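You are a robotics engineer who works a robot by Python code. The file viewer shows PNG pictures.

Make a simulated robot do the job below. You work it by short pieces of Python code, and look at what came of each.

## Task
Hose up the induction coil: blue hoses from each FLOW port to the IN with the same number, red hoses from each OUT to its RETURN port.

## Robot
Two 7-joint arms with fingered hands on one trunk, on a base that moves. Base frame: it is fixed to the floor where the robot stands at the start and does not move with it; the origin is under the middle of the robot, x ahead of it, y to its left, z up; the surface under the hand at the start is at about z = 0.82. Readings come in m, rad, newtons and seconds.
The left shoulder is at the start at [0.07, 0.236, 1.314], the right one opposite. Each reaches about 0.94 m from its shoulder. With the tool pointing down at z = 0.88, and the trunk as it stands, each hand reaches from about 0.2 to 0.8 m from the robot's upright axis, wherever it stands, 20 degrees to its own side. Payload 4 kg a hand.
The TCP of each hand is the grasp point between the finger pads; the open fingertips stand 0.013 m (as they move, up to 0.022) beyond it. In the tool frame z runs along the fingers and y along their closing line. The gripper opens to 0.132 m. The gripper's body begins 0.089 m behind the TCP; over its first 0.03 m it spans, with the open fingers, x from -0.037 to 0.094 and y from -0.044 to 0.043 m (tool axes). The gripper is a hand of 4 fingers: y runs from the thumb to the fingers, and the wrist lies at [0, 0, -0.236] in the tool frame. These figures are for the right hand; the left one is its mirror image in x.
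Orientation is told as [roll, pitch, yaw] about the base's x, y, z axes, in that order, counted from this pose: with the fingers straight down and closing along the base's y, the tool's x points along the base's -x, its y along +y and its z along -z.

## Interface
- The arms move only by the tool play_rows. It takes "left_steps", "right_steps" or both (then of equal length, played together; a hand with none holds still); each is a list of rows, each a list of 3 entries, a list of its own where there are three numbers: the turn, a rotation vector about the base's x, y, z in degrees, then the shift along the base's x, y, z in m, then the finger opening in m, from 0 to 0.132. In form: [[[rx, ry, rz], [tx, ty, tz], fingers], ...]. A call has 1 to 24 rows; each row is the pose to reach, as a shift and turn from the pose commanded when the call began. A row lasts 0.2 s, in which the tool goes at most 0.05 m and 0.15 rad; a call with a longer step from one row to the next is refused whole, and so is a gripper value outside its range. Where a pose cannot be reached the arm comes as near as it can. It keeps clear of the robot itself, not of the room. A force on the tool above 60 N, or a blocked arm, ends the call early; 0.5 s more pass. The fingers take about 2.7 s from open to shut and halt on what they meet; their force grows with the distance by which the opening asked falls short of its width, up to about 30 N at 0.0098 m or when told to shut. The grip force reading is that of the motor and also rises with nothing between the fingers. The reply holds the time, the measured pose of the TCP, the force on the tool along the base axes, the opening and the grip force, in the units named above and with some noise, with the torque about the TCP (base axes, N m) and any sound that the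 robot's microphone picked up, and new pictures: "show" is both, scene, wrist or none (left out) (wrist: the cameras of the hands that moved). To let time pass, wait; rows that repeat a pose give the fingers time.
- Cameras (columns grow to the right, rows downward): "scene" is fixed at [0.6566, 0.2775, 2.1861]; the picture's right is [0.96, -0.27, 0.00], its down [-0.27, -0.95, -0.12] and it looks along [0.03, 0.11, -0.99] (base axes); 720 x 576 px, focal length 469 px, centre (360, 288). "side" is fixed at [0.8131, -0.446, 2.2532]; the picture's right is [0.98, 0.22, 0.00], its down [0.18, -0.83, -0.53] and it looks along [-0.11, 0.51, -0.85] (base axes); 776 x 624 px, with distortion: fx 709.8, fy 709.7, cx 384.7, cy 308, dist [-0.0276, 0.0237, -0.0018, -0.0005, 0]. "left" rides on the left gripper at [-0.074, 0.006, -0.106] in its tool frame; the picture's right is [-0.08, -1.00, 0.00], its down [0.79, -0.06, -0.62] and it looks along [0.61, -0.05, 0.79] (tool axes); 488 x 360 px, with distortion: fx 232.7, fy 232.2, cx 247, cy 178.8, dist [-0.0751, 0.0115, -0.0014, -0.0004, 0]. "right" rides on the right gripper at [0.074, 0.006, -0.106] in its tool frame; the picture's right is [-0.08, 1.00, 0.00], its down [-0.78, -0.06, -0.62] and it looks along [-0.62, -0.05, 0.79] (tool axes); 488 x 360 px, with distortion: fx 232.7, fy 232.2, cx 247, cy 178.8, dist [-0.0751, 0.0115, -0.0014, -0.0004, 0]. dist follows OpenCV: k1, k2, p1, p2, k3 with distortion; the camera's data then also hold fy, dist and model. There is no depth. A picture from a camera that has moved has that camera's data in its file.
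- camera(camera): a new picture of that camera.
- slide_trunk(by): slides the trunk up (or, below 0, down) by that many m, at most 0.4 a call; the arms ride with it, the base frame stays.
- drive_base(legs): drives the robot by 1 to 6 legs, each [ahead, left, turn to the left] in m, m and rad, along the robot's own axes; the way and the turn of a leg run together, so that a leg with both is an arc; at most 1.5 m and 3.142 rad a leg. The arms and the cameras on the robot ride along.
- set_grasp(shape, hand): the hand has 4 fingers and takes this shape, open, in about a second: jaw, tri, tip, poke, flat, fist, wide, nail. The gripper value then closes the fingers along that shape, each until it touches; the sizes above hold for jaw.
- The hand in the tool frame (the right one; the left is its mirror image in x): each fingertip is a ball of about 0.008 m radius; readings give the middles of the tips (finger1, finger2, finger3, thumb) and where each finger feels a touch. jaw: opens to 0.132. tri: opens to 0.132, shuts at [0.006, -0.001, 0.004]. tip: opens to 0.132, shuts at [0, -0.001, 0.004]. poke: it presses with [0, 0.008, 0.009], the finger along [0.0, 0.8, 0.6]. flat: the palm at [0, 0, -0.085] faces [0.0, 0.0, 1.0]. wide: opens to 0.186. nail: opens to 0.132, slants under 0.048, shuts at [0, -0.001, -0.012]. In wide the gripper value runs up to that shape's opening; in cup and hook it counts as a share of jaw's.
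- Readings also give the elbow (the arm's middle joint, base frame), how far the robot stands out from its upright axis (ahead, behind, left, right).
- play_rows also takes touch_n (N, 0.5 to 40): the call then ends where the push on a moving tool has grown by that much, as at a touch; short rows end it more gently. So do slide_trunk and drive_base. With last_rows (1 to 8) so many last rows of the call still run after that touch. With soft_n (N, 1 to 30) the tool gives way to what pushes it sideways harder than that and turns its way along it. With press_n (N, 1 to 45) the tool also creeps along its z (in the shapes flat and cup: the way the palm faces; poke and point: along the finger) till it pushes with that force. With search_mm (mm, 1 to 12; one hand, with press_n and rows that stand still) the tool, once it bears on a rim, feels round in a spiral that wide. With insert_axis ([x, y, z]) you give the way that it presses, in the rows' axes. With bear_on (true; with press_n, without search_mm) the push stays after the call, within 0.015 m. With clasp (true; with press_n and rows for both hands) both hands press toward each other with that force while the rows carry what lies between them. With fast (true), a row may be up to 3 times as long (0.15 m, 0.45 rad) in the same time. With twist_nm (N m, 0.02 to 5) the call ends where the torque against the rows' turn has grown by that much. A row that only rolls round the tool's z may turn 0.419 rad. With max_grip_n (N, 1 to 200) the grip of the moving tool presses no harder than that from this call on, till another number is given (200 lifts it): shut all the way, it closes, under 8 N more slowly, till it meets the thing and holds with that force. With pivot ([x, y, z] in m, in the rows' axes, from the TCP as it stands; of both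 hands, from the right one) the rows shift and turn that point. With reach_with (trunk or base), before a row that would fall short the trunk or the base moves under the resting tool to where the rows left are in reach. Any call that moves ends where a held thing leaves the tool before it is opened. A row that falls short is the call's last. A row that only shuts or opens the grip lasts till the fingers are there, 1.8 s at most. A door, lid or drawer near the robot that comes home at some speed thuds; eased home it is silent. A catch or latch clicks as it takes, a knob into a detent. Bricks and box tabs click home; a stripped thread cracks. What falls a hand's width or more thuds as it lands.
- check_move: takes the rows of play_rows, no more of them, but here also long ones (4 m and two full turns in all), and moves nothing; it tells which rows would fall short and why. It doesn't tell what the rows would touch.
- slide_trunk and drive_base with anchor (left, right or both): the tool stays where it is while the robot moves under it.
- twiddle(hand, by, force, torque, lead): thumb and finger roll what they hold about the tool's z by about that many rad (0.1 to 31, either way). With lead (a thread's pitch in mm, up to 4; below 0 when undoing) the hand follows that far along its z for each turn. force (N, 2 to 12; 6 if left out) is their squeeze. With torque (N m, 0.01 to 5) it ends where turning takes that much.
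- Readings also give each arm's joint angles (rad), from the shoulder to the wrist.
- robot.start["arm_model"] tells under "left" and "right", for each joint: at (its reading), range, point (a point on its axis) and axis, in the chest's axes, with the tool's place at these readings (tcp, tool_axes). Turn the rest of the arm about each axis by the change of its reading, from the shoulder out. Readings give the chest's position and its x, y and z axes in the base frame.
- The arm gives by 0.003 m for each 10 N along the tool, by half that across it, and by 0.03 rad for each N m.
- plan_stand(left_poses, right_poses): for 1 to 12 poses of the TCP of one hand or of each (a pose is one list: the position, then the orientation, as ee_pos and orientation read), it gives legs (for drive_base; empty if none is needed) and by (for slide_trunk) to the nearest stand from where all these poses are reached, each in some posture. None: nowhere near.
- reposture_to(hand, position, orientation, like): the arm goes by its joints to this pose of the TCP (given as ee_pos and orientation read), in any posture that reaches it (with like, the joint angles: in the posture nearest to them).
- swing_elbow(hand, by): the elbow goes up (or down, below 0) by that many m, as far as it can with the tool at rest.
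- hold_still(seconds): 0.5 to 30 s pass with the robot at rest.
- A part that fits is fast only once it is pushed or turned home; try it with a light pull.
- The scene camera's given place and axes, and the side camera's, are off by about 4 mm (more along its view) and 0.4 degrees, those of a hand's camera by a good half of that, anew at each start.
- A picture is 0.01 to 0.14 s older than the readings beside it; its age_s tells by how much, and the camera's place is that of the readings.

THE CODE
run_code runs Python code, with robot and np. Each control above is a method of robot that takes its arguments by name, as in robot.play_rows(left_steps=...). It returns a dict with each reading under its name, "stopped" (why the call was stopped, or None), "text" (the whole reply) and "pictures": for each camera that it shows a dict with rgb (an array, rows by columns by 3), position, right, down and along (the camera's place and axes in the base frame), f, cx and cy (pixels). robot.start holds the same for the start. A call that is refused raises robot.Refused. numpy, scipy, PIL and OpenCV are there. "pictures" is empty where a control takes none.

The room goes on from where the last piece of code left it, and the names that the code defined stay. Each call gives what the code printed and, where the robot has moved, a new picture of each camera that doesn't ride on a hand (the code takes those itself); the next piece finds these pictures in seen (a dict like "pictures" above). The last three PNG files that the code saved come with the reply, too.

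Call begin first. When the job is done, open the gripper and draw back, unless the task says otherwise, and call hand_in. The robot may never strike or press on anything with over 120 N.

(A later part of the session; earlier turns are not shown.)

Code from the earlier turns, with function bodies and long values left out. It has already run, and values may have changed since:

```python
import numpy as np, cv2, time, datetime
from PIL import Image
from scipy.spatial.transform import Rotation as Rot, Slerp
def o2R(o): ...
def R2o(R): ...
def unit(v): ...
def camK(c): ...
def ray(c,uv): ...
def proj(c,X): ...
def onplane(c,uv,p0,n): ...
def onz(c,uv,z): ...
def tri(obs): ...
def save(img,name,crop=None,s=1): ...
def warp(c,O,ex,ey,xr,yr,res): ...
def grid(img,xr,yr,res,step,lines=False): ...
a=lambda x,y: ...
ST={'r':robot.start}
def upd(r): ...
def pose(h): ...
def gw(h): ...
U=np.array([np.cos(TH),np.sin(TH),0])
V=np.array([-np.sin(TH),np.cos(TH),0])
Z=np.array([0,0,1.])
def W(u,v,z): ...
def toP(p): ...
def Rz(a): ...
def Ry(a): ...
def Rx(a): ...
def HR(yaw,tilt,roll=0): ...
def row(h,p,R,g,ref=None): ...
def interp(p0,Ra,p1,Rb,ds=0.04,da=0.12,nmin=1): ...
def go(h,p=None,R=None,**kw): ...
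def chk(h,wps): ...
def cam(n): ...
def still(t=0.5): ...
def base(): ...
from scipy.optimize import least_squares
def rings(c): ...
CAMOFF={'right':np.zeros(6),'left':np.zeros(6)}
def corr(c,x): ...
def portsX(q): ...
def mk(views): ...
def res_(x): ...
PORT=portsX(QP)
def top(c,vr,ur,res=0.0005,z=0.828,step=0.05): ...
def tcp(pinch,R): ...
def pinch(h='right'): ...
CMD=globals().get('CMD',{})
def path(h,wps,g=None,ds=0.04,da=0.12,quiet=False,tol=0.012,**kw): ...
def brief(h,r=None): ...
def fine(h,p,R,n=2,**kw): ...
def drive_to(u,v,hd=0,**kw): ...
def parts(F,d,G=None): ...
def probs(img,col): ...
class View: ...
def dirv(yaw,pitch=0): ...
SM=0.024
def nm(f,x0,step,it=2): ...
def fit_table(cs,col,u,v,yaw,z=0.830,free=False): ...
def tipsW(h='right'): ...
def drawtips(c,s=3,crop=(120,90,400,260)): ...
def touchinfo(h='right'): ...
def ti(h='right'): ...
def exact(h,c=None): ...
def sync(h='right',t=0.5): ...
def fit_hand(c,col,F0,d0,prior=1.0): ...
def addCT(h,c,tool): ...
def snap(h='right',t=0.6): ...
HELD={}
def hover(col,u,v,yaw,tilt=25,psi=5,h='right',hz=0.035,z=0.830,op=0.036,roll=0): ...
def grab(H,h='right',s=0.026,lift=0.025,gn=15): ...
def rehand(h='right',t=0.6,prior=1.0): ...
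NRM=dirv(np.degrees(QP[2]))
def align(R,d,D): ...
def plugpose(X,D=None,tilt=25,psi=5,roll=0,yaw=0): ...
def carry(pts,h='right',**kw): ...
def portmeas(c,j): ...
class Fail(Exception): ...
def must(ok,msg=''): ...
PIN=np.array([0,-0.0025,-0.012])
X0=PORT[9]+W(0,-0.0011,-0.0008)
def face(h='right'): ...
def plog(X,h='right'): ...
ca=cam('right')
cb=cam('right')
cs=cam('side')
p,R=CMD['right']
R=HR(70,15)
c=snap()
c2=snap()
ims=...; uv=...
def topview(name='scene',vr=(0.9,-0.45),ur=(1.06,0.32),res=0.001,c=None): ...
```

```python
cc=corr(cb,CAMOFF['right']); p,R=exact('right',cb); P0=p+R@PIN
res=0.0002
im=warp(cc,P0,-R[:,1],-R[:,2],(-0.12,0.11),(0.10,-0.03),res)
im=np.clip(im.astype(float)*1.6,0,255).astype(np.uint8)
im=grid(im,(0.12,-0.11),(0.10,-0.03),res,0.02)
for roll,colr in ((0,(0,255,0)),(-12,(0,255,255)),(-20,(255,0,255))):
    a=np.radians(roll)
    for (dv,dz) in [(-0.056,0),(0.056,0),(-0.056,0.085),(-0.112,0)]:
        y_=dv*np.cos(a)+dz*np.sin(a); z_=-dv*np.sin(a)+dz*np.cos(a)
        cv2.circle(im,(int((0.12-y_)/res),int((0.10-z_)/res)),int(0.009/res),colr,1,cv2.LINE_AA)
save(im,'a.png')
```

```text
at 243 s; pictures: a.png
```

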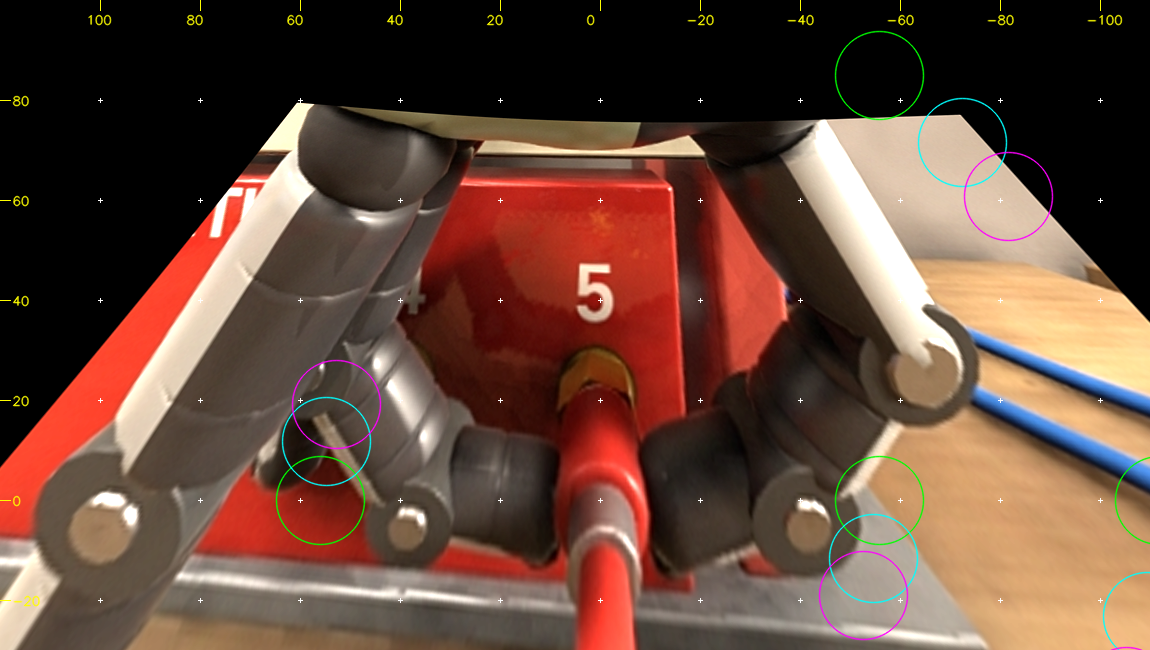

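```python
must(go('right',tcp(W(0.6,-0.06,0.99),HR(0,10)),HR(0,10),quiet=True))
wps=[(tcp(W(0.52,-0.05,0.97),HR(-60,10)),HR(-60,10)),(tcp(W(0.42,-0.035,0.9),HR(-112,10)),HR(-112,10)),(tcp(W(0.42,-0.035,0.83),HR(-112,10)),HR(-112,10)),(tcp(W(0.48,0.0,1.15),HR(-90,10)),HR(-90,10)),(tcp(W(0.55,0.1,1.2),HR(0,10)),HR(0,10)),(tcp(W(0.6,0.3,1.2),HR(90,10)),HR(90,10))]
print(chk('right',wps))
save(topview(vr=(0.3,-0.2),ur=(0.8,0.33),res=0.0007),'b.png')
```

```text
every row is in reach
right fingertips at the last pose, as now bent (base frame): [[0.418, 0.385, 1.196], [0.486, 0.425, 1.199], [0.406, 0.429, 1.205], [0.539, 0.437, 1.201]]
at 245 s; pictures: scene, side, b.png
```

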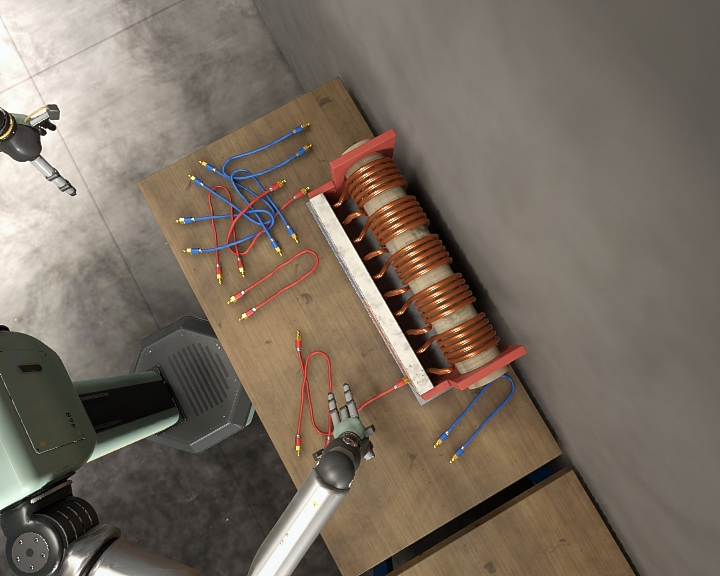

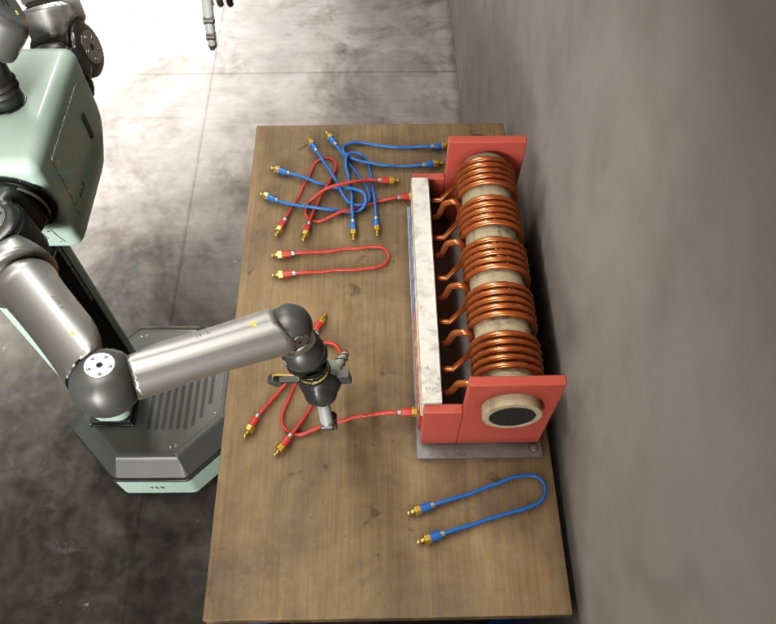

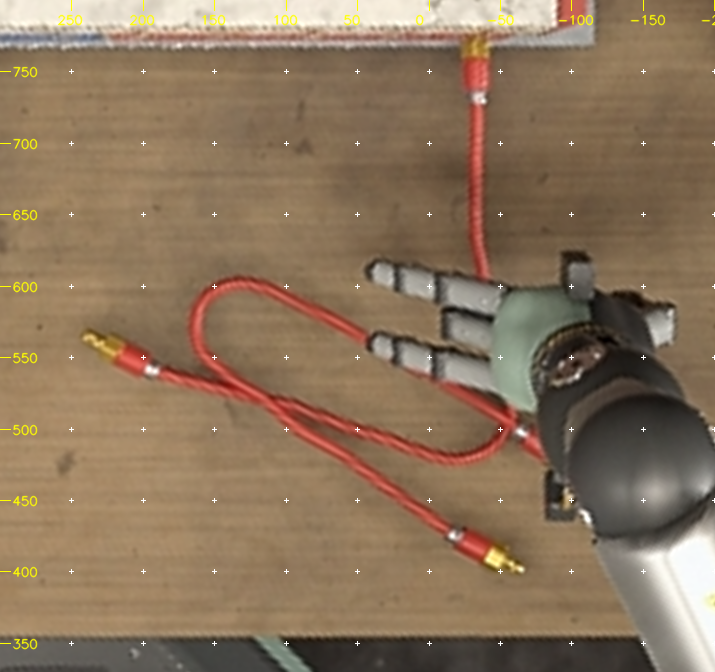

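```python
lib=r'''
ZP=0.8315
def hover(col,u,v,yaw,tilt=10,psi=7,h='right',hz=0.035,z=ZP,op=0.036,roll=2,via=True):
    R=HR(yaw+psi,tilt,roll); g=W(u,v,z)
    must(go(h,tcp(g+Z*hz,R),R,g=op,quiet=True,ds=0.03),'hover')
    c=snap(h,0.8)
    g,y,pt,im,sc=fit_table([c],col,u,v,yaw,z); print('plug',toP(g),'yaw %.1f score %.2f'%(y,sc))
    return dict(g=g,y=y,im=im,sc=sc,c=c,col=col,tilt=tilt,psi=psi,roll=roll)
def grab(H,h='right',s=0.028,lift=0.025,gn=24,tn=3.0,zmax=0.0022):
    g,y,col=H['g'],H['y'],H['col']; z=g[2]
    R=HR(y+H['psi'],H['tilt'],H['roll'])
    must(go(h,tcp(g+Z*0.02,R),R,quiet=True,ds=0.01))
    c=snap(h); gp=toP(g); g2,y2,pt,im,sc=fit_table([c],col,gp[0],gp[1],y,z); print('plug',toP(g2),'yaw %.1f score %.2f'%(y2,sc))
    if np.linalg.norm(g2-g)<0.006 and abs(y2-y)<6:
        g=(g+g2)/2; y=(y+y2)/2
    else: save(np.hstack([H['im'],im]),'a.png'); raise Fail('fits differ')
    d=dirv(y); g=g+d*(SM-s); R=HR(y+H['psi'],H['tilt'],H['roll']); sync(h,0)
    go(h,tcp(g+Z*0.012,R),R,g=0.033,quiet=True,touch_n=tn+2)
    go(h,tcp(g-Z*0.008,R),R,ds=0.002,touch_n=tn,quiet=True); sync(h)
    pz=(pinch(h)[2]+(CMD[h][0]+CMD[h][1]@PIN)[2])/2; tc=ST['r'].get(h+'_touch'); print('down at %.4f'%pz,tc)
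    HELD.clear(); HELD.update(col=col,im=np.hstack([H['im'],im]),d0=d,s0=s)
    if pz>z+zmax: save(cam(h)['rgb'][::-1,::-1],'a.png',None,2); raise Fail('too high')
    shut(h,lift,gn)
def shut(h='right',lift=0.025,gn=24):
    go(h,g=0.0,max_grip_n=5,quiet=True); still(0.5); tis(h)
    sync(h,0); must(go(h,CMD[h][0]+Z*lift*0.5,ds=0.005,quiet=True),'lift')
    go(h,max_grip_n=gn,quiet=True); must(go(h,CMD[h][0]+Z*lift*0.5,ds=0.005,quiet=True),'lift'); c=snap(h,1.5); tis(h)
    must(gw(h)>0.008,'lost')
    p,R=c['tool']; d=HELD['d0']; Ft,dt,im3=fit_hand(c,HELD['col'],p+R@PIN+d*HELD['s0'],d)
    HELD.update(F=Ft,d=dt,im=np.hstack([HELD['im'],im3]),c=c)
def tis(h='right'):
    r=ST['r']; tc=r.get(h+'_touch') or [None]*4; f=lambda x:None if x is None else (np.array(x)*1000).round().astype(int).tolist()
    print('   w %.4f gf %.1f'%(r[h+'_grip_width'],r[h+'_grip_force']),'touch',[f(x) for x in tc],'idle',f(r[h+'_fingertips'][0]),f(r[h+'_fingertips'][2]))
def carry(pts,h='right',**kw):
    "pts: (u,v,z,yaw[,tilt[,roll]]) of the pinch; yaw of the hand"
    wps=[]
    for q in pts:
        R=HR(q[3],q[4] if len(q)>4 else 10,q[5] if len(q)>5 else 0); wps.append((tcp(W(*q[:3]),R),R))
    kw.setdefault('ds',0.018); kw.setdefault('da',0.09)
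    must(path(h,wps,**kw),'carry')
def travel(pts,**kw):
    kw.setdefault('quiet',True); carry(pts,ds=0.04,da=0.13,**kw)
def wr(c=None,s=1.5):
    c=c or cam('right'); return cv2.resize(c['rgb'][::-1,::-1],None,fx=s,fy=s,interpolation=cv2.INTER_CUBIC)
def sheet(ims,name='a.png',H=None,maxw=1900):
    H=H or max(i.shape[0] for i in ims)
    o=np.hstack([cv2.resize(np.ascontiguousarray(i),(int(i.shape[1]*H/i.shape[0]),H),interpolation=cv2.INTER_AREA) for i in ims])
    if o.shape[1]>maxw: o=cv2.resize(o,None,fx=maxw/o.shape[1],fy=maxw/o.shape[1],interpolation=cv2.INTER_AREA)
    Image.fromarray(o).save(name)
'''
open('lib4.py','w').write(lib); exec(lib)
travel([(0.53,-0.07,0.95,-60),(0.49,-0.08,0.91,-115)])
H=hover('r',0.487,-0.083,-124)
sheet([wr(H['c']),H['im']])
```

```text
plug [ 0.4864 -0.0748  0.8315] yaw -126.7 score 1.07
at 251 s; pictures: scene, side, a.png
```

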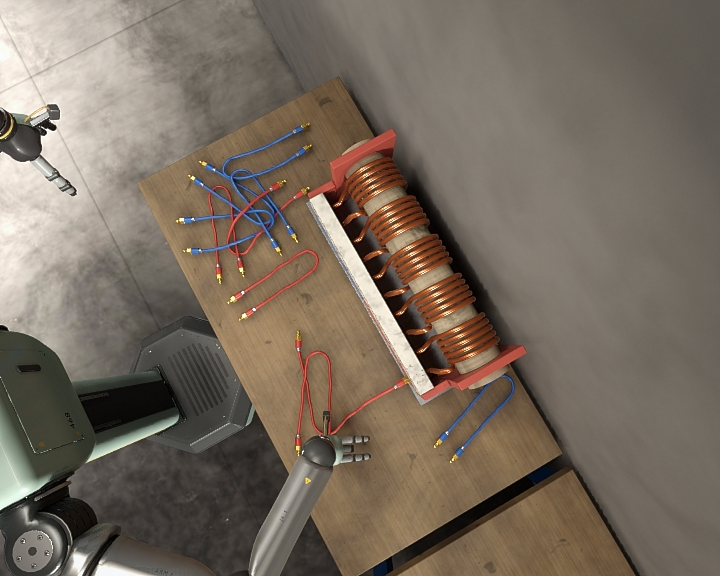

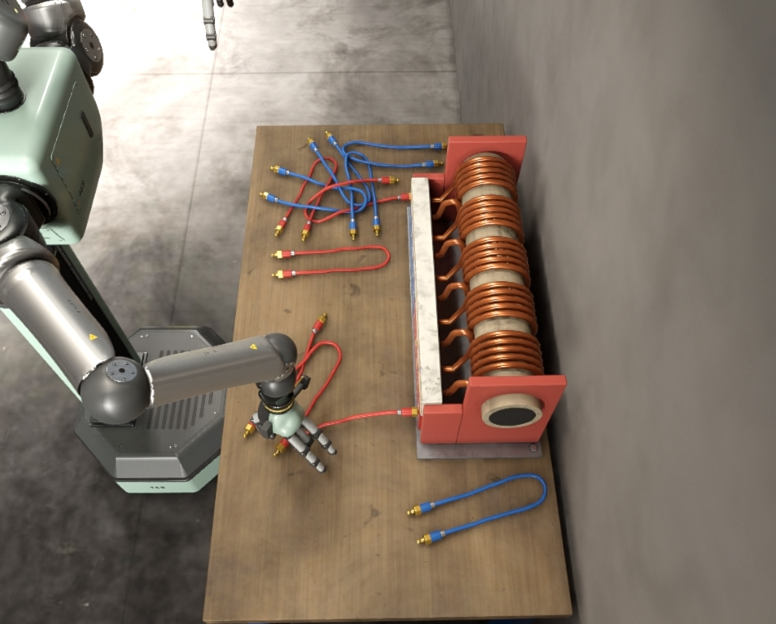

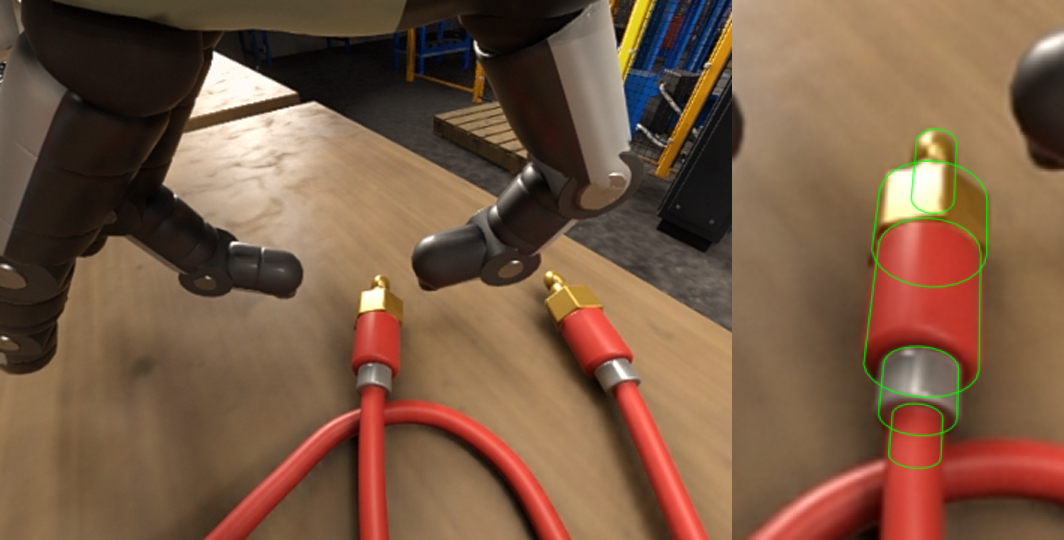

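```python
grab(H)
ims=[HELD['im']]
carry([(0.49,-0.075,0.92,-115)]); tis()
carry([(0.51,-0.08,1.0,-105)]); rehand(); tis(); ims.append(HELD['im'])
sheet(ims)
```

```text
plug [ 0.4862 -0.0741  0.8315] yaw -127.0 score 0.91
down at 0.8316 None
   w 0.0148 gf 5.3 touch [[25, 95, 0], [1, 7, -10], [-22, 85, 6], [-1, -10, -14]] idle [23, 95, -6] [-24, 85, 0]
   w 0.0121 gf 24.4 touch [None, [0, 8, -11], None, [1, -10, -14]] idle [23, 82, 2] [-23, 77, 4]
  in hand: s 27.3 lat -0.2 up 1.8 yaw -123.9 pitch -3.4 score 0.43
r t=266 pinch [ 0.4887 -0.075   0.917 ] F [-0.8 -0.5  0.3] w 0.0120 gf 23.7 q [ 1.6  0.9 -2.   1.6 -1.4 -0.1  2.7]  
   w 0.0120 gf 23.7 touch [None, [0, 7, -11], None, [0, -11, -14]] idle [23, 82, 2] [-23, 77, 4]
r t=267 pinch [ 0.5092 -0.0801  0.9973] F [-0.4  0.7 -0.9] w 0.0119 gf 24.0 q [ 1.9  0.9 -2.2  1.7 -1.4  0.1  2.6]  
  in hand: s 27.2 lat -0.2 up 1.8 yaw -108.5 pitch -1.3 score 0.59
   w 0.0119 gf 24.0 touch [None, [0, 8, -11], None, [0, -11, -14]] idle [23, 78, 3] [-23, 77, 4]
at 268 s; pictures: scene, side, a.png
```

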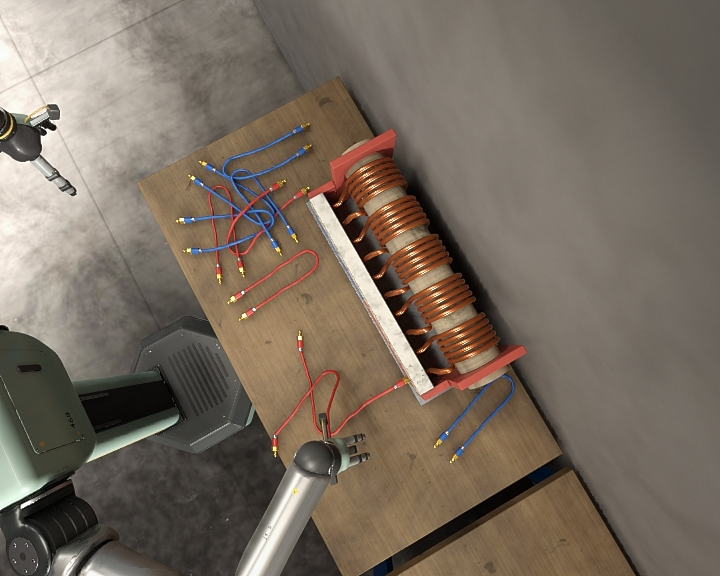

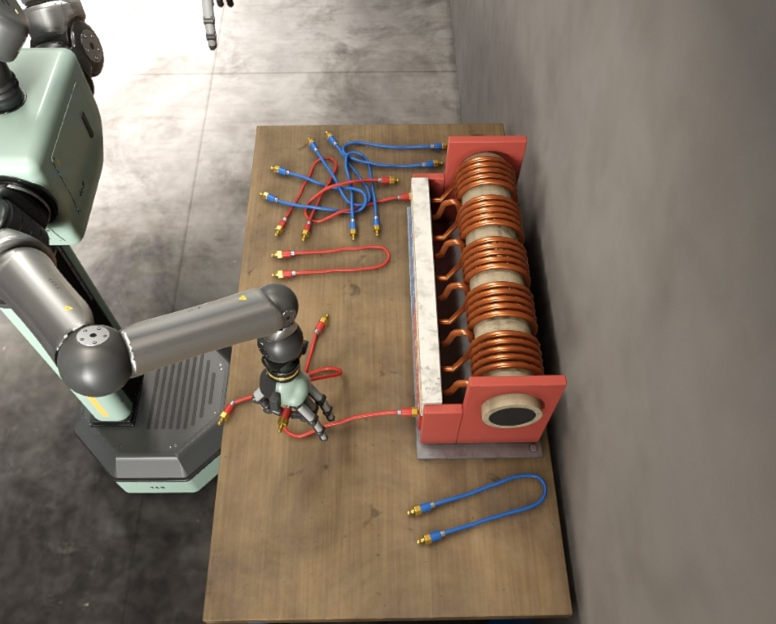

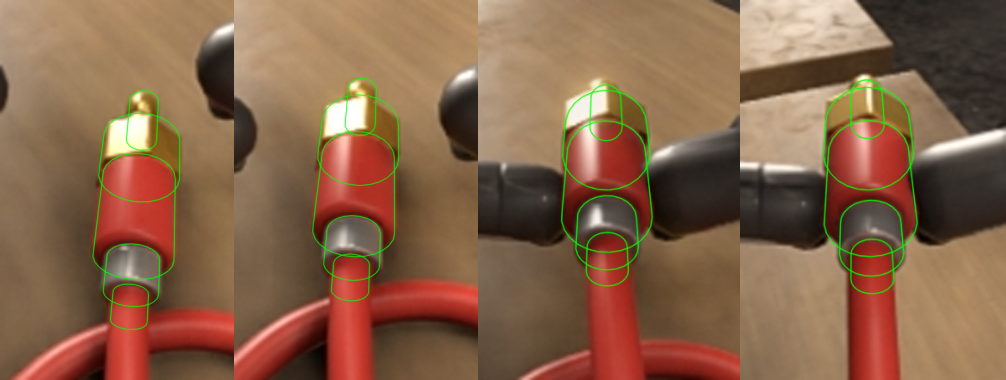

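```python
def sv(X=None,name='side',w=150,s=3):
    c=cam(name); uv=proj(c,pinch() if X is None else X).astype(int); x0=max(uv[0]-w,0); y0=max(uv[1]-w,0)
    return cv2.resize(c['rgb'][y0:y0+2*w,x0:x0+2*w],None,fx=s,fy=s,interpolation=cv2.INTER_CUBIC)
carry([(0.58,-0.10,1.09,-95)]); still(1); tis(); a1=sv(W(0.5,0,0.95),s=2); a2=sv(W(0.5,0,0.95),'scene',w=110)
carry([(0.62,-0.15,1.17,-85)]); still(1); tis(); a3=sv(W(0.5,0,0.95),s=2); a4=sv(W(0.5,0,0.95),'scene',w=110)
sheet([a1,a2,a3,a4],H=470)
```

```text
r t=270 pinch [ 0.5823 -0.0988  1.0869] F [-0.7 -0.4 -0.6] w 0.0118 gf 24.4 q [ 2.1  0.7 -2.3  1.4 -1.4  0.3  2.2]  
   w 0.0118 gf 24.4 touch [None, [0, 8, -11], None, [0, -12, -14]] idle [23, 78, 3] [-23, 77, 4]
r t=272 pinch [ 0.6182 -0.1501  1.1661] F [-1.3  0.6 -0.9] w 0.0118 gf 24.2 q [ 2.2  0.6 -2.4  1.1 -1.5  0.5  1.8]  
   w 0.0118 gf 24.0 touch [None, [0, 8, -11], None, [0, -11, -15]] idle [23, 78, 3] [-23, 77, 4]
at 275 s; pictures: scene, side, a.png
```

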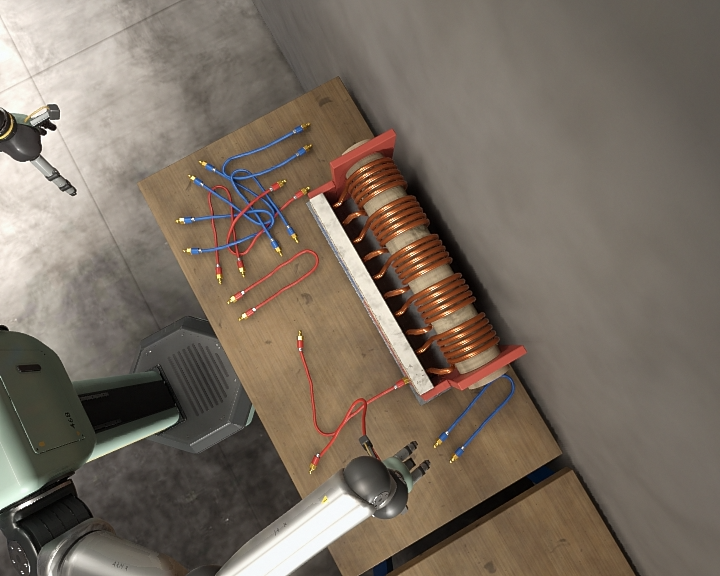

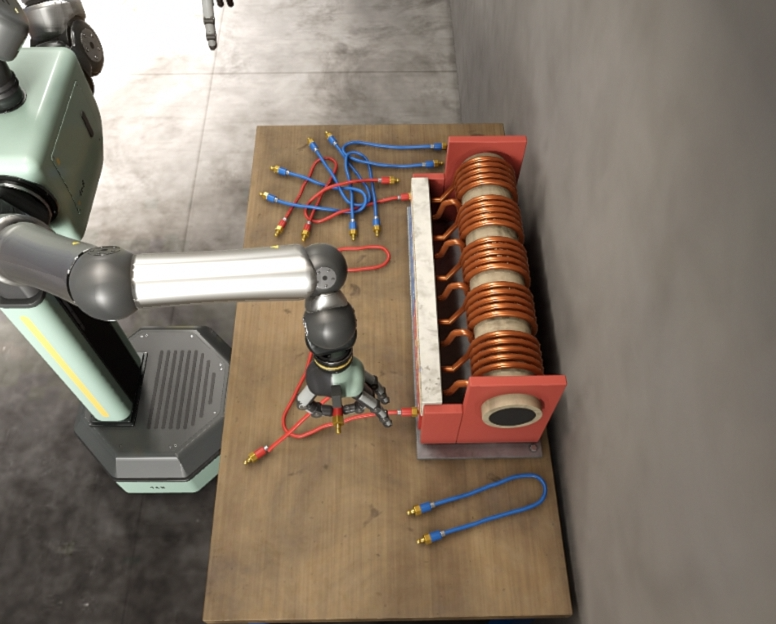

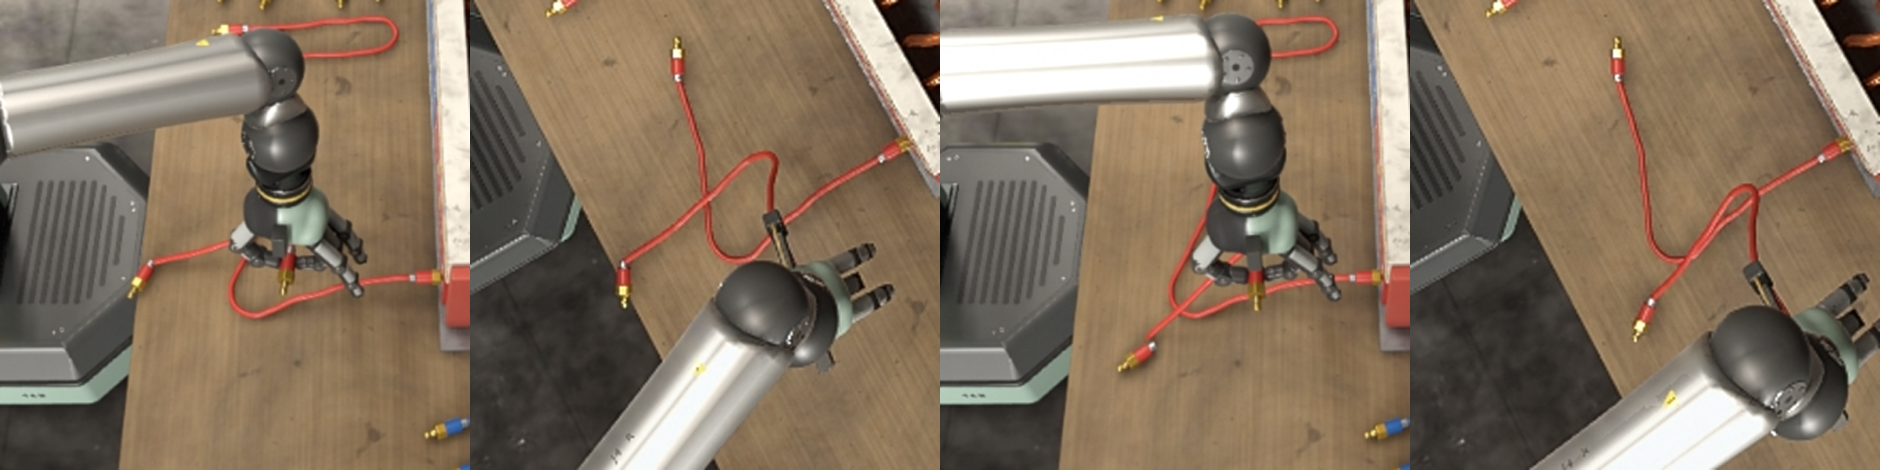

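```python
carry([(0.63,-0.13,1.15,-75)])
drive_to(0.02,0.10); tis()
carry([(0.63,-0.37,1.05,-70)]); a1=sv(W(0.55,-0.2,0.9),s=2)
carry([(0.62,-0.36,0.93,-62),(0.62,-0.355,0.87,-58)]); tis()
sheet([a1,topview(vr=(0.1,-0.45),ur=(0.85,0.33),res=0.001)])
```

```text
r t=276 pinch [ 0.6306 -0.1289  1.1455] F [-0.4 -0.3 -0.4] w 0.0118 gf 24.1 q [ 2.2  0.6 -2.4  1.1 -1.4  0.4  1.7]  
base [0.021  0.1065] -0.7 None
   w 0.0118 gf 24.3 touch [None, [1, 8, -11], None, [0, -12, -14]] idle [23, 78, 3] [-23, 77, 4]
r t=282 pinch [ 0.6284 -0.368   1.0494] F [ 0.4  0.7 -1. ] w 0.0122 gf 24.3 q [ 2.   0.8 -2.3  1.3 -1.2  0.2  1.7]  
r t=285 pinch [ 0.6186 -0.355   0.871 ] F [ 0.7 -0.4 -0.5] w 0.0123 gf 24.0 q [ 1.6  0.8 -2.2  1.2 -1.   0.   1.5]  
   w 0.0123 gf 24.0 touch [None, [0, 8, -12], None, [0, -11, -14]] idle [23, 78, 3] [-23, 77, 4]
at 285 s; pictures: scene, side, a.png
```

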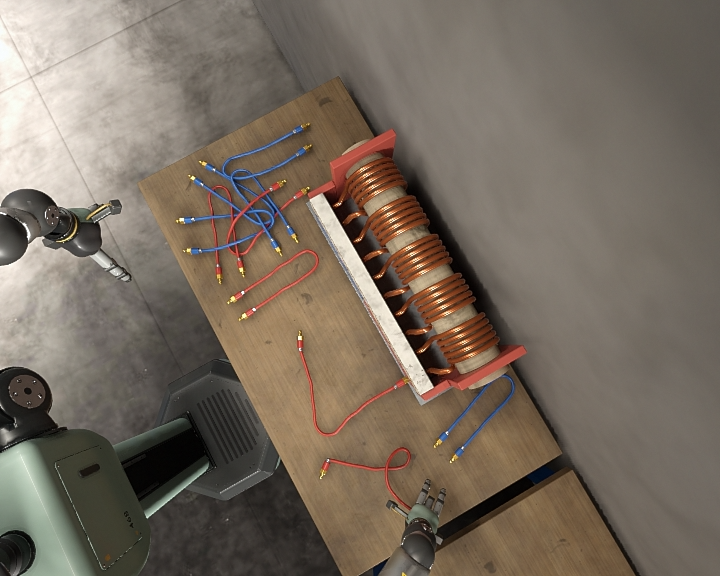

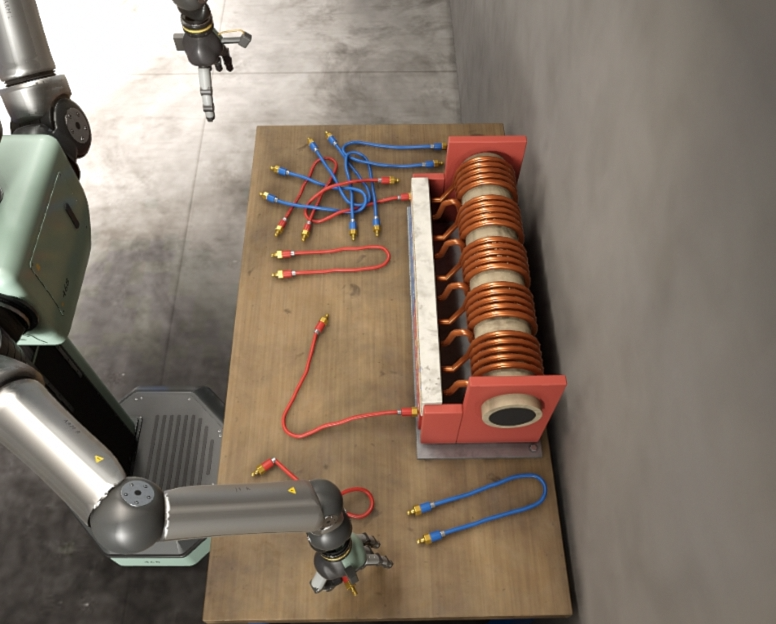

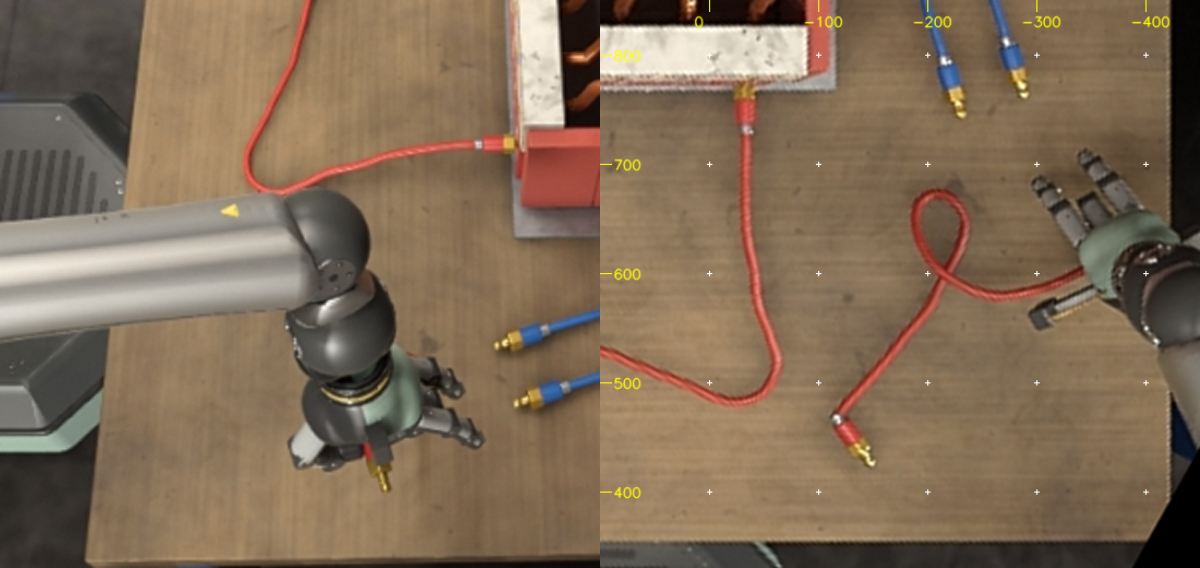

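```python
def setdown(h='right',zmin=0.826,up=0.06):
    sync(h); p,R=CMD[h]; P0=p+R@PIN; d=R@HELD['d']; d=unit([d[0],d[1],0])
    roll=np.degrees(np.arcsin(R[2,1]))
    R2=Rot.from_rotvec(d*np.radians(11-roll)).as_matrix()@R
    must(go(h,tcp([P0[0],P0[1],0.85],R2),R2,ds=0.015,da=0.08,quiet=True,touch_n=6))
    go(h,tcp([P0[0],P0[1],zmin],R2),R2,ds=0.003,quiet=True,touch_n=2.5); sync(h); brief(h)
    go(h,g=0.036,quiet=True); still(0.5)
    go(h,CMD[h][0]+Z*up,ds=0.015,quiet=True); tis(h)
setdown()
travel([(0.58,-0.25,1.0,-20),(0.56,-0.1,1.0,30)])
drive_to(0.04,0.30)
travel([(0.55,0.2,0.92,85)])
save(topview(vr=(0.45,-0.45),ur=(0.85,0.33),res=0.0008),'a.png')
```

```text
r t=291 pinch [ 0.6184 -0.3557  0.8323] F [-0.3 -0.6  0.6] w 0.0121 gf 23.9 q [ 1.4  0.9 -2.1  1.3 -0.8 -0.1  1.4]  
   w 0.0365 gf 0.0 touch [None, None, None, None] idle [22, 102, -12] [-22, 103, -12]
base [0.0388 0.3004] -0.5 None
at 303 s; pictures: scene, side, a.png
```

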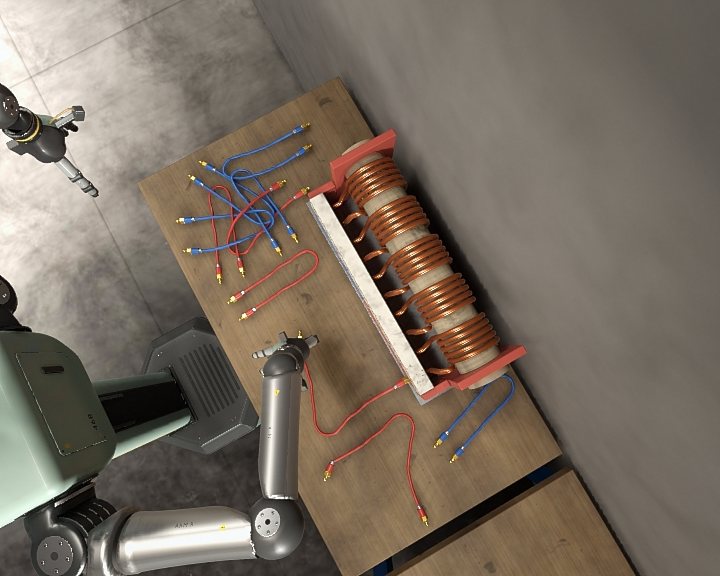

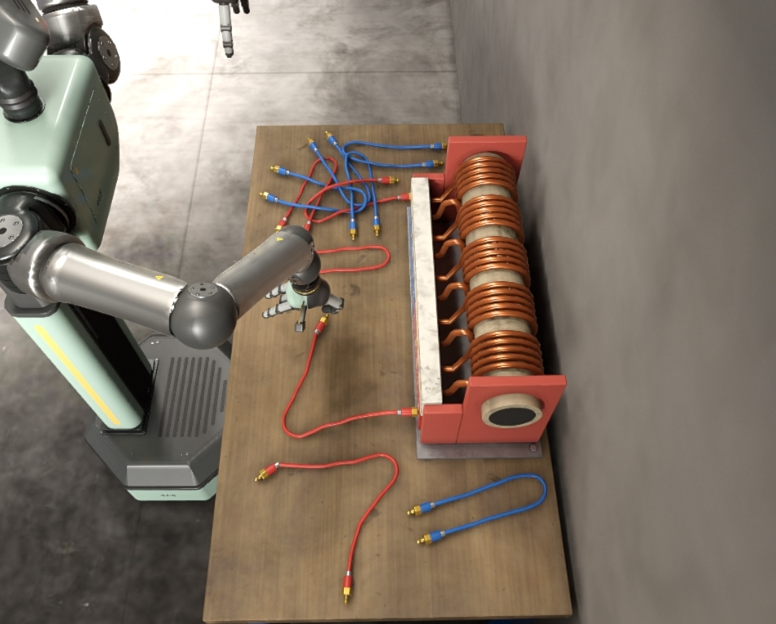

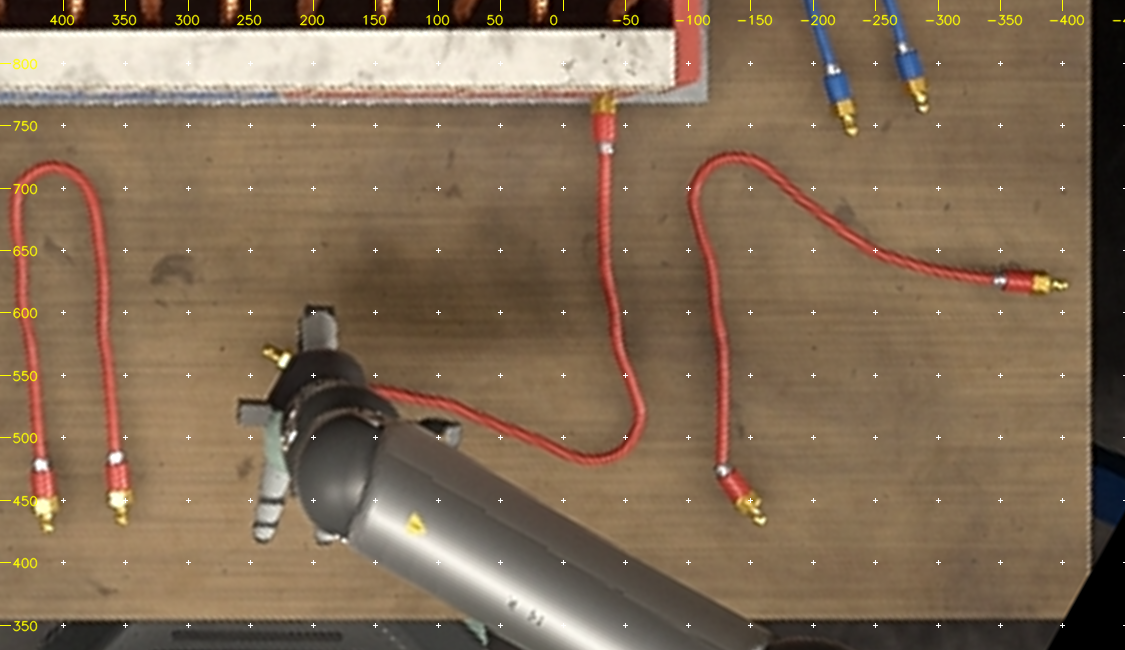

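```python
H=hover('r',0.555,0.215,62)
grab(H); ims=[HELD['im']]
carry([(0.58,0.18,0.93,55),(0.62,0.08,0.975,25),(0.66,0.0,0.975,6,10,-10)]); rehand(); tis(); ims.append(HELD['im'])
sheet(ims+[wr(HELD['c'])],H=380)
```

```text
plug [0.5527 0.2026 0.8315] yaw 62.6 score 1.54
plug [0.5545 0.2039 0.8315] yaw 62.7 score 1.38
down at 0.8303 [None, None, None, [0.0068, -0.019, -0.0035]]
   w 0.0163 gf 5.1 touch [[23, 96, -1], [0, 9, -11], [-22, 86, 7], [0, -12, -11]] idle [24, 97, -7] [-23, 87, 0]
   w 0.0135 gf 24.2 touch [None, [0, 9, -11], None, [0, -12, -10]] idle [23, 78, 3] [-23, 87, 0]
  in hand: s 28.2 lat -0.7 up 0.5 yaw 68.0 pitch -2.5 score 0.74
r t=321 pinch [ 0.6599 -0.0008  0.974 ] F [-0.7 -0.3 -1. ] w 0.0134 gf 24.2 q [ 1.7  0.6 -2.   1.5 -1.2 -0.1  0.7]  
  in hand: s 26.5 lat -0.4 up 0.9 yaw 1.9 pitch -2.7 score 0.57
   w 0.0119 gf 24.1 touch [None, [1, 9, -9], None, [0, -12, -10]] idle [23, 78, 3] [-23, 87, 0]
at 322 s; pictures: scene, side, a.png
```

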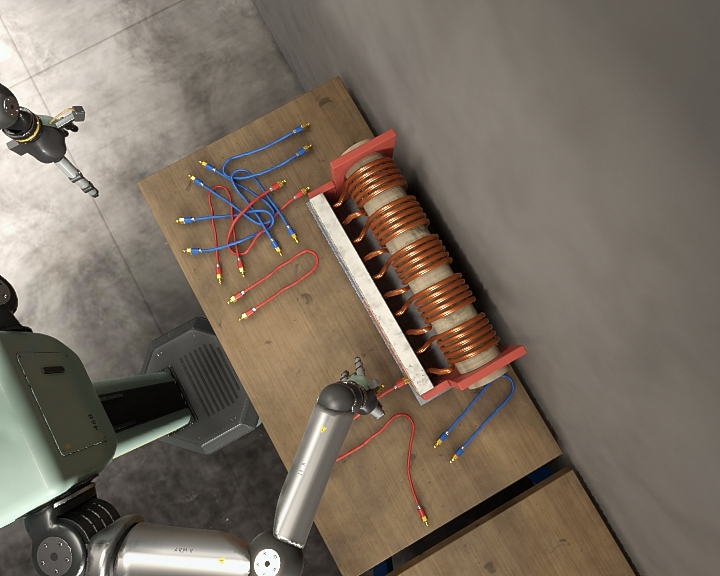

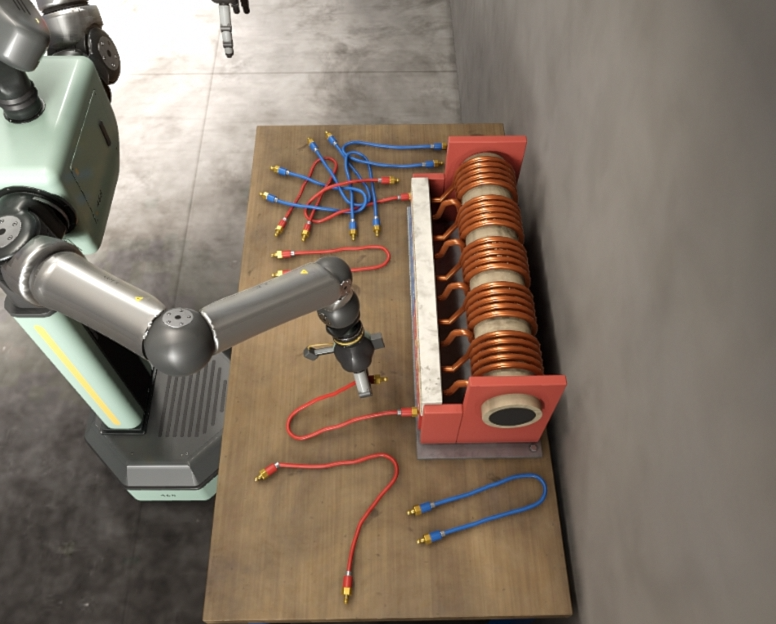

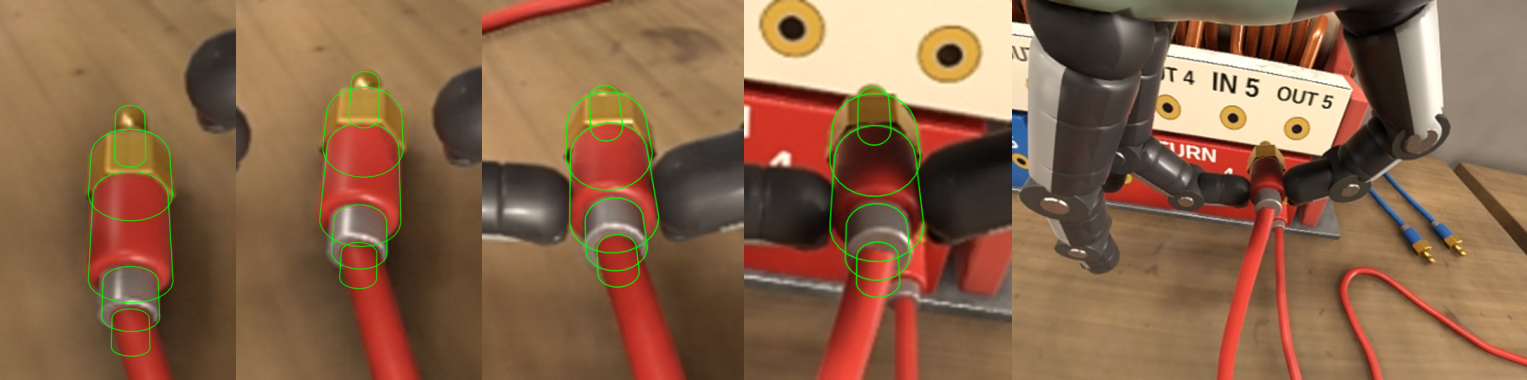

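```python
lib=r'''
def plugpose(X,D=None,roll=0):
    D=NRM if D is None else D
    R=align(HR(4,12),HELD['d'],D); r0=np.degrees(np.arcsin(R[2,1]))
    R=Rot.from_rotvec(D*np.radians(roll-r0)).as_matrix()@R
    return np.asarray(X)-R@HELD['F'],R
def portmeas(c,j):
    rg=rings(c); out=[]
    if len(rg)==0: return None
    uv=proj(c,PORT)
    for r_ in rg:
        dd=np.linalg.norm(uv-r_[:2],axis=1); k=int(dd.argmin())
        if dd[k]<12: out.append((k,r_[:2]))
    if not out: return None
    ks=[k for k,_ in out]; o=np.array([x for _,x in out]); wt=1/(1+np.linalg.norm(PORT[ks]-PORT[j],axis=1)/0.03)
    s=least_squares(lambda x:np.r_[((proj(c,PORT[ks]+W(*x/1000))-o)*wt[:,None]/0.1).ravel(),(x[0]-1)/0.3],np.zeros(3))
    print('  port offset mm',s.x.round(1),'from',ks)
    return PORT[j]+W(*s.x/1000)
def Fnow(h='right'):
    r=ST['r']; return toP(np.array(r.get(h+'_mean force',r[h+'_force'])))
def lineup(j,roll=-13,h='right'):
    p,R=plugpose(PORT[j]-NRM*0.042,roll=roll)
    must(go(h,p,R,ds=0.012,da=0.07,quiet=True,touch_n=8),'approach'); sync(h)
    must(go(h,p,R,ds=0.01,quiet=True,touch_n=8),'approach')
    c=snap(h,0.8); X=portmeas(c,j); must(X is not None,'no port')
    pc,Rc=c['tool']; CMD[h]=(pc,Rc)
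    p,R=plugpose(X-NRM*0.034,roll=roll); must(go(h,p,R,ds=0.004,quiet=True,touch_n=8),'approach')
    c=snap(h,0.6); X2=portmeas(c,j)
    if X2 is not None:
        pc,Rc=c['tool']; e=(pc+Rc@HELD['F'])-(X2-NRM*0.034); print('  residual',toP(e).round(4)*1000)
        X=X+W(0,*(-0.6*toP(e)[1:]))
    HELD.update(X=X,j=j,roll=roll,c=c)
    pc,Rc=c['tool']; w=View(c,pc+Rc@HELD['F'],Rc@HELD['d'],HELD['col']); HELD['im2']=w.show(pc+Rc@HELD['F'],Rc@HELD['d'])
    tis(h)
def push(h='right',fmax=27):
    X,roll=HELD['X'],HELD['roll']; F0=np.mean([toP(np.array(still(0.5)[h+'_mean force'])) for i in range(2)],0)
    go(h,max_grip_n=28,quiet=True)
    p,R=plugpose(X-NRM*0.019,roll=roll); must(go(h,p,R,ds=0.003,quiet=True,touch_n=5),'early touch')
    s=-0.019; lat=np.zeros(3); L=[]
    for i in range(26):
        s+=0.0015; p,R=plugpose(X+NRM*s+lat,roll=roll)
        ok=go(h,p,R,quiet=True,tol=0.02); F=Fnow(h)-F0; T=toP(np.array(ST['r'][h+'_torque']))
        e=toP((face(h)+pose(h)[0]+pose(h)[1]@HELD['F'])/2-X)*1000; tc=ST['r'].get(h+'_touch') or [None]*4
        ex=[l for l in ST['r']['text'].split('\n') if 'sound' in l or 'click' in l or 'hear' in l]
        L.append('%.1f:%.0f%s%s'%(e[0],-F[0],'*' if tc[2] is not None else '',ex or ''))
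        if not ok: break
        if e[0]<-11.5 and F[0]<-6: print(' '.join(L)); plog(X); raise Fail('rim')
        if abs(T[1])>0.9: print(' '.join(L)); plog(X); raise Fail('torque')
        for k in (1,2):
            if abs(F[k])>2.5 and abs(lat@[U,V,Z][k])<0.002: lat=lat+[U,V,Z][k]*np.sign(F[k])*0.0003
        if F[0]<-fmax or e[0]>6: break
    print(' '.join(L)); still(0.5); e,F=plog(X); HELD['F0']=F0
    return e,F
def release(h='right',op=0.027,back=0.022,up=0.05):
    X=HELD['X']
    for i in range(8):
        F=Fnow(h)-HELD['F0']
        if F[0]>-5: break
        go(h,CMD[h][0]-NRM*min(0.003,max(0.0008,(-F[0]-3)*0.00028)),quiet=True,tol=0.02)
    still(0.5); plog(X); c=cam(h)
    go(h,g=op,quiet=True); sync(h); plog(X)
    p,R=CMD[h]
    must(go(h,p-NRM*back,ds=0.004,touch_n=6,quiet=True),'back')
    must(go(h,p-NRM*(back+0.003)+R@np.array([0,0,-up]),ds=0.005,touch_n=6,quiet=True),'up')
    return c
'''
open('lib5.py','w').write(lib); exec(lib)
HELD['F']=HELD['F']+HELD['d']*0.001
lineup(19,roll=-10)
im=HELD['im2']
e,F=push()
sheet([im,wr(s=1.5)])
```

```text
port offset mm [ 1.  -0.4 -1.8] from [18, 7]
  port offset mm [ 1.  -2.1 -0.8] from [18, 7]
  residual [0.1 0.3 0.5]
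   w 0.0103 gf 24.4 touch [None, [0, 8, -8], None, [1, -11, -10]] idle [23, 78, 3] [-23, 87, 0]
-17.5:0 -14.6:0 -13.9:2 -14.3:3 -12.5:6 -12.0:8
  e [-12.9  -1.7   1.3] F [-8.3  0.6 -1.1] T [ 0.01 -0.06  0.04] w 0.0110 -x-x 
Traceback (most recent call last):
  File "code40", line 72, in <module>
    e,F=push()
        ~~~~^^
Fail: rim
at 334 s; pictures: scene, side
```

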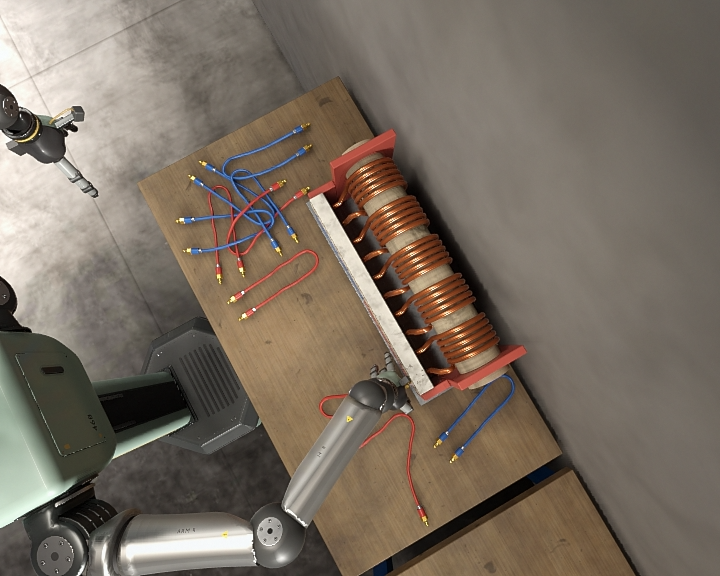

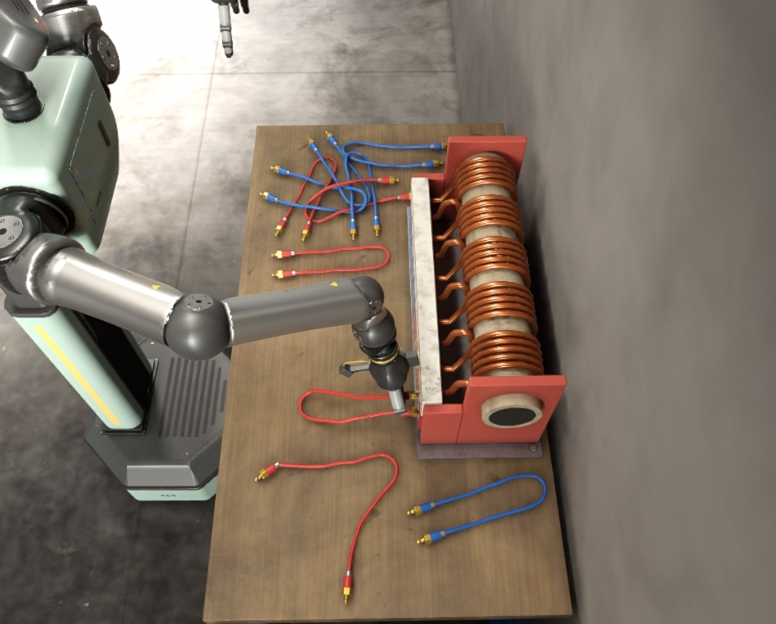

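```python
c0=snap(t=0)
go('right',CMD['right'][0]-NRM*0.012,ds=0.003,quiet=True); tis()
ims=[im]
c=snap(); pc,Rc=c['tool']; w=View(c,pc+Rc@HELD['F'],Rc@HELD['d'],'r',pad=0.025); ims.append(w.show(pc+Rc@HELD['F'],Rc@HELD['d'],size=600))
w0=View(c0,c0['tool'][0]+Rc@HELD['F'],Rc@HELD['d'],'r',pad=0.025); ims.append(w0.im[::-1,::-1])
sheet(ims,H=600)
```

```text
w 0.0104 gf 28.2 touch [None, [-2, 7, -6], None, [0, -12, -9]] idle [23, 78, 3] [-23, 87, 0]
at 336 s; pictures: scene, side, a.png
```

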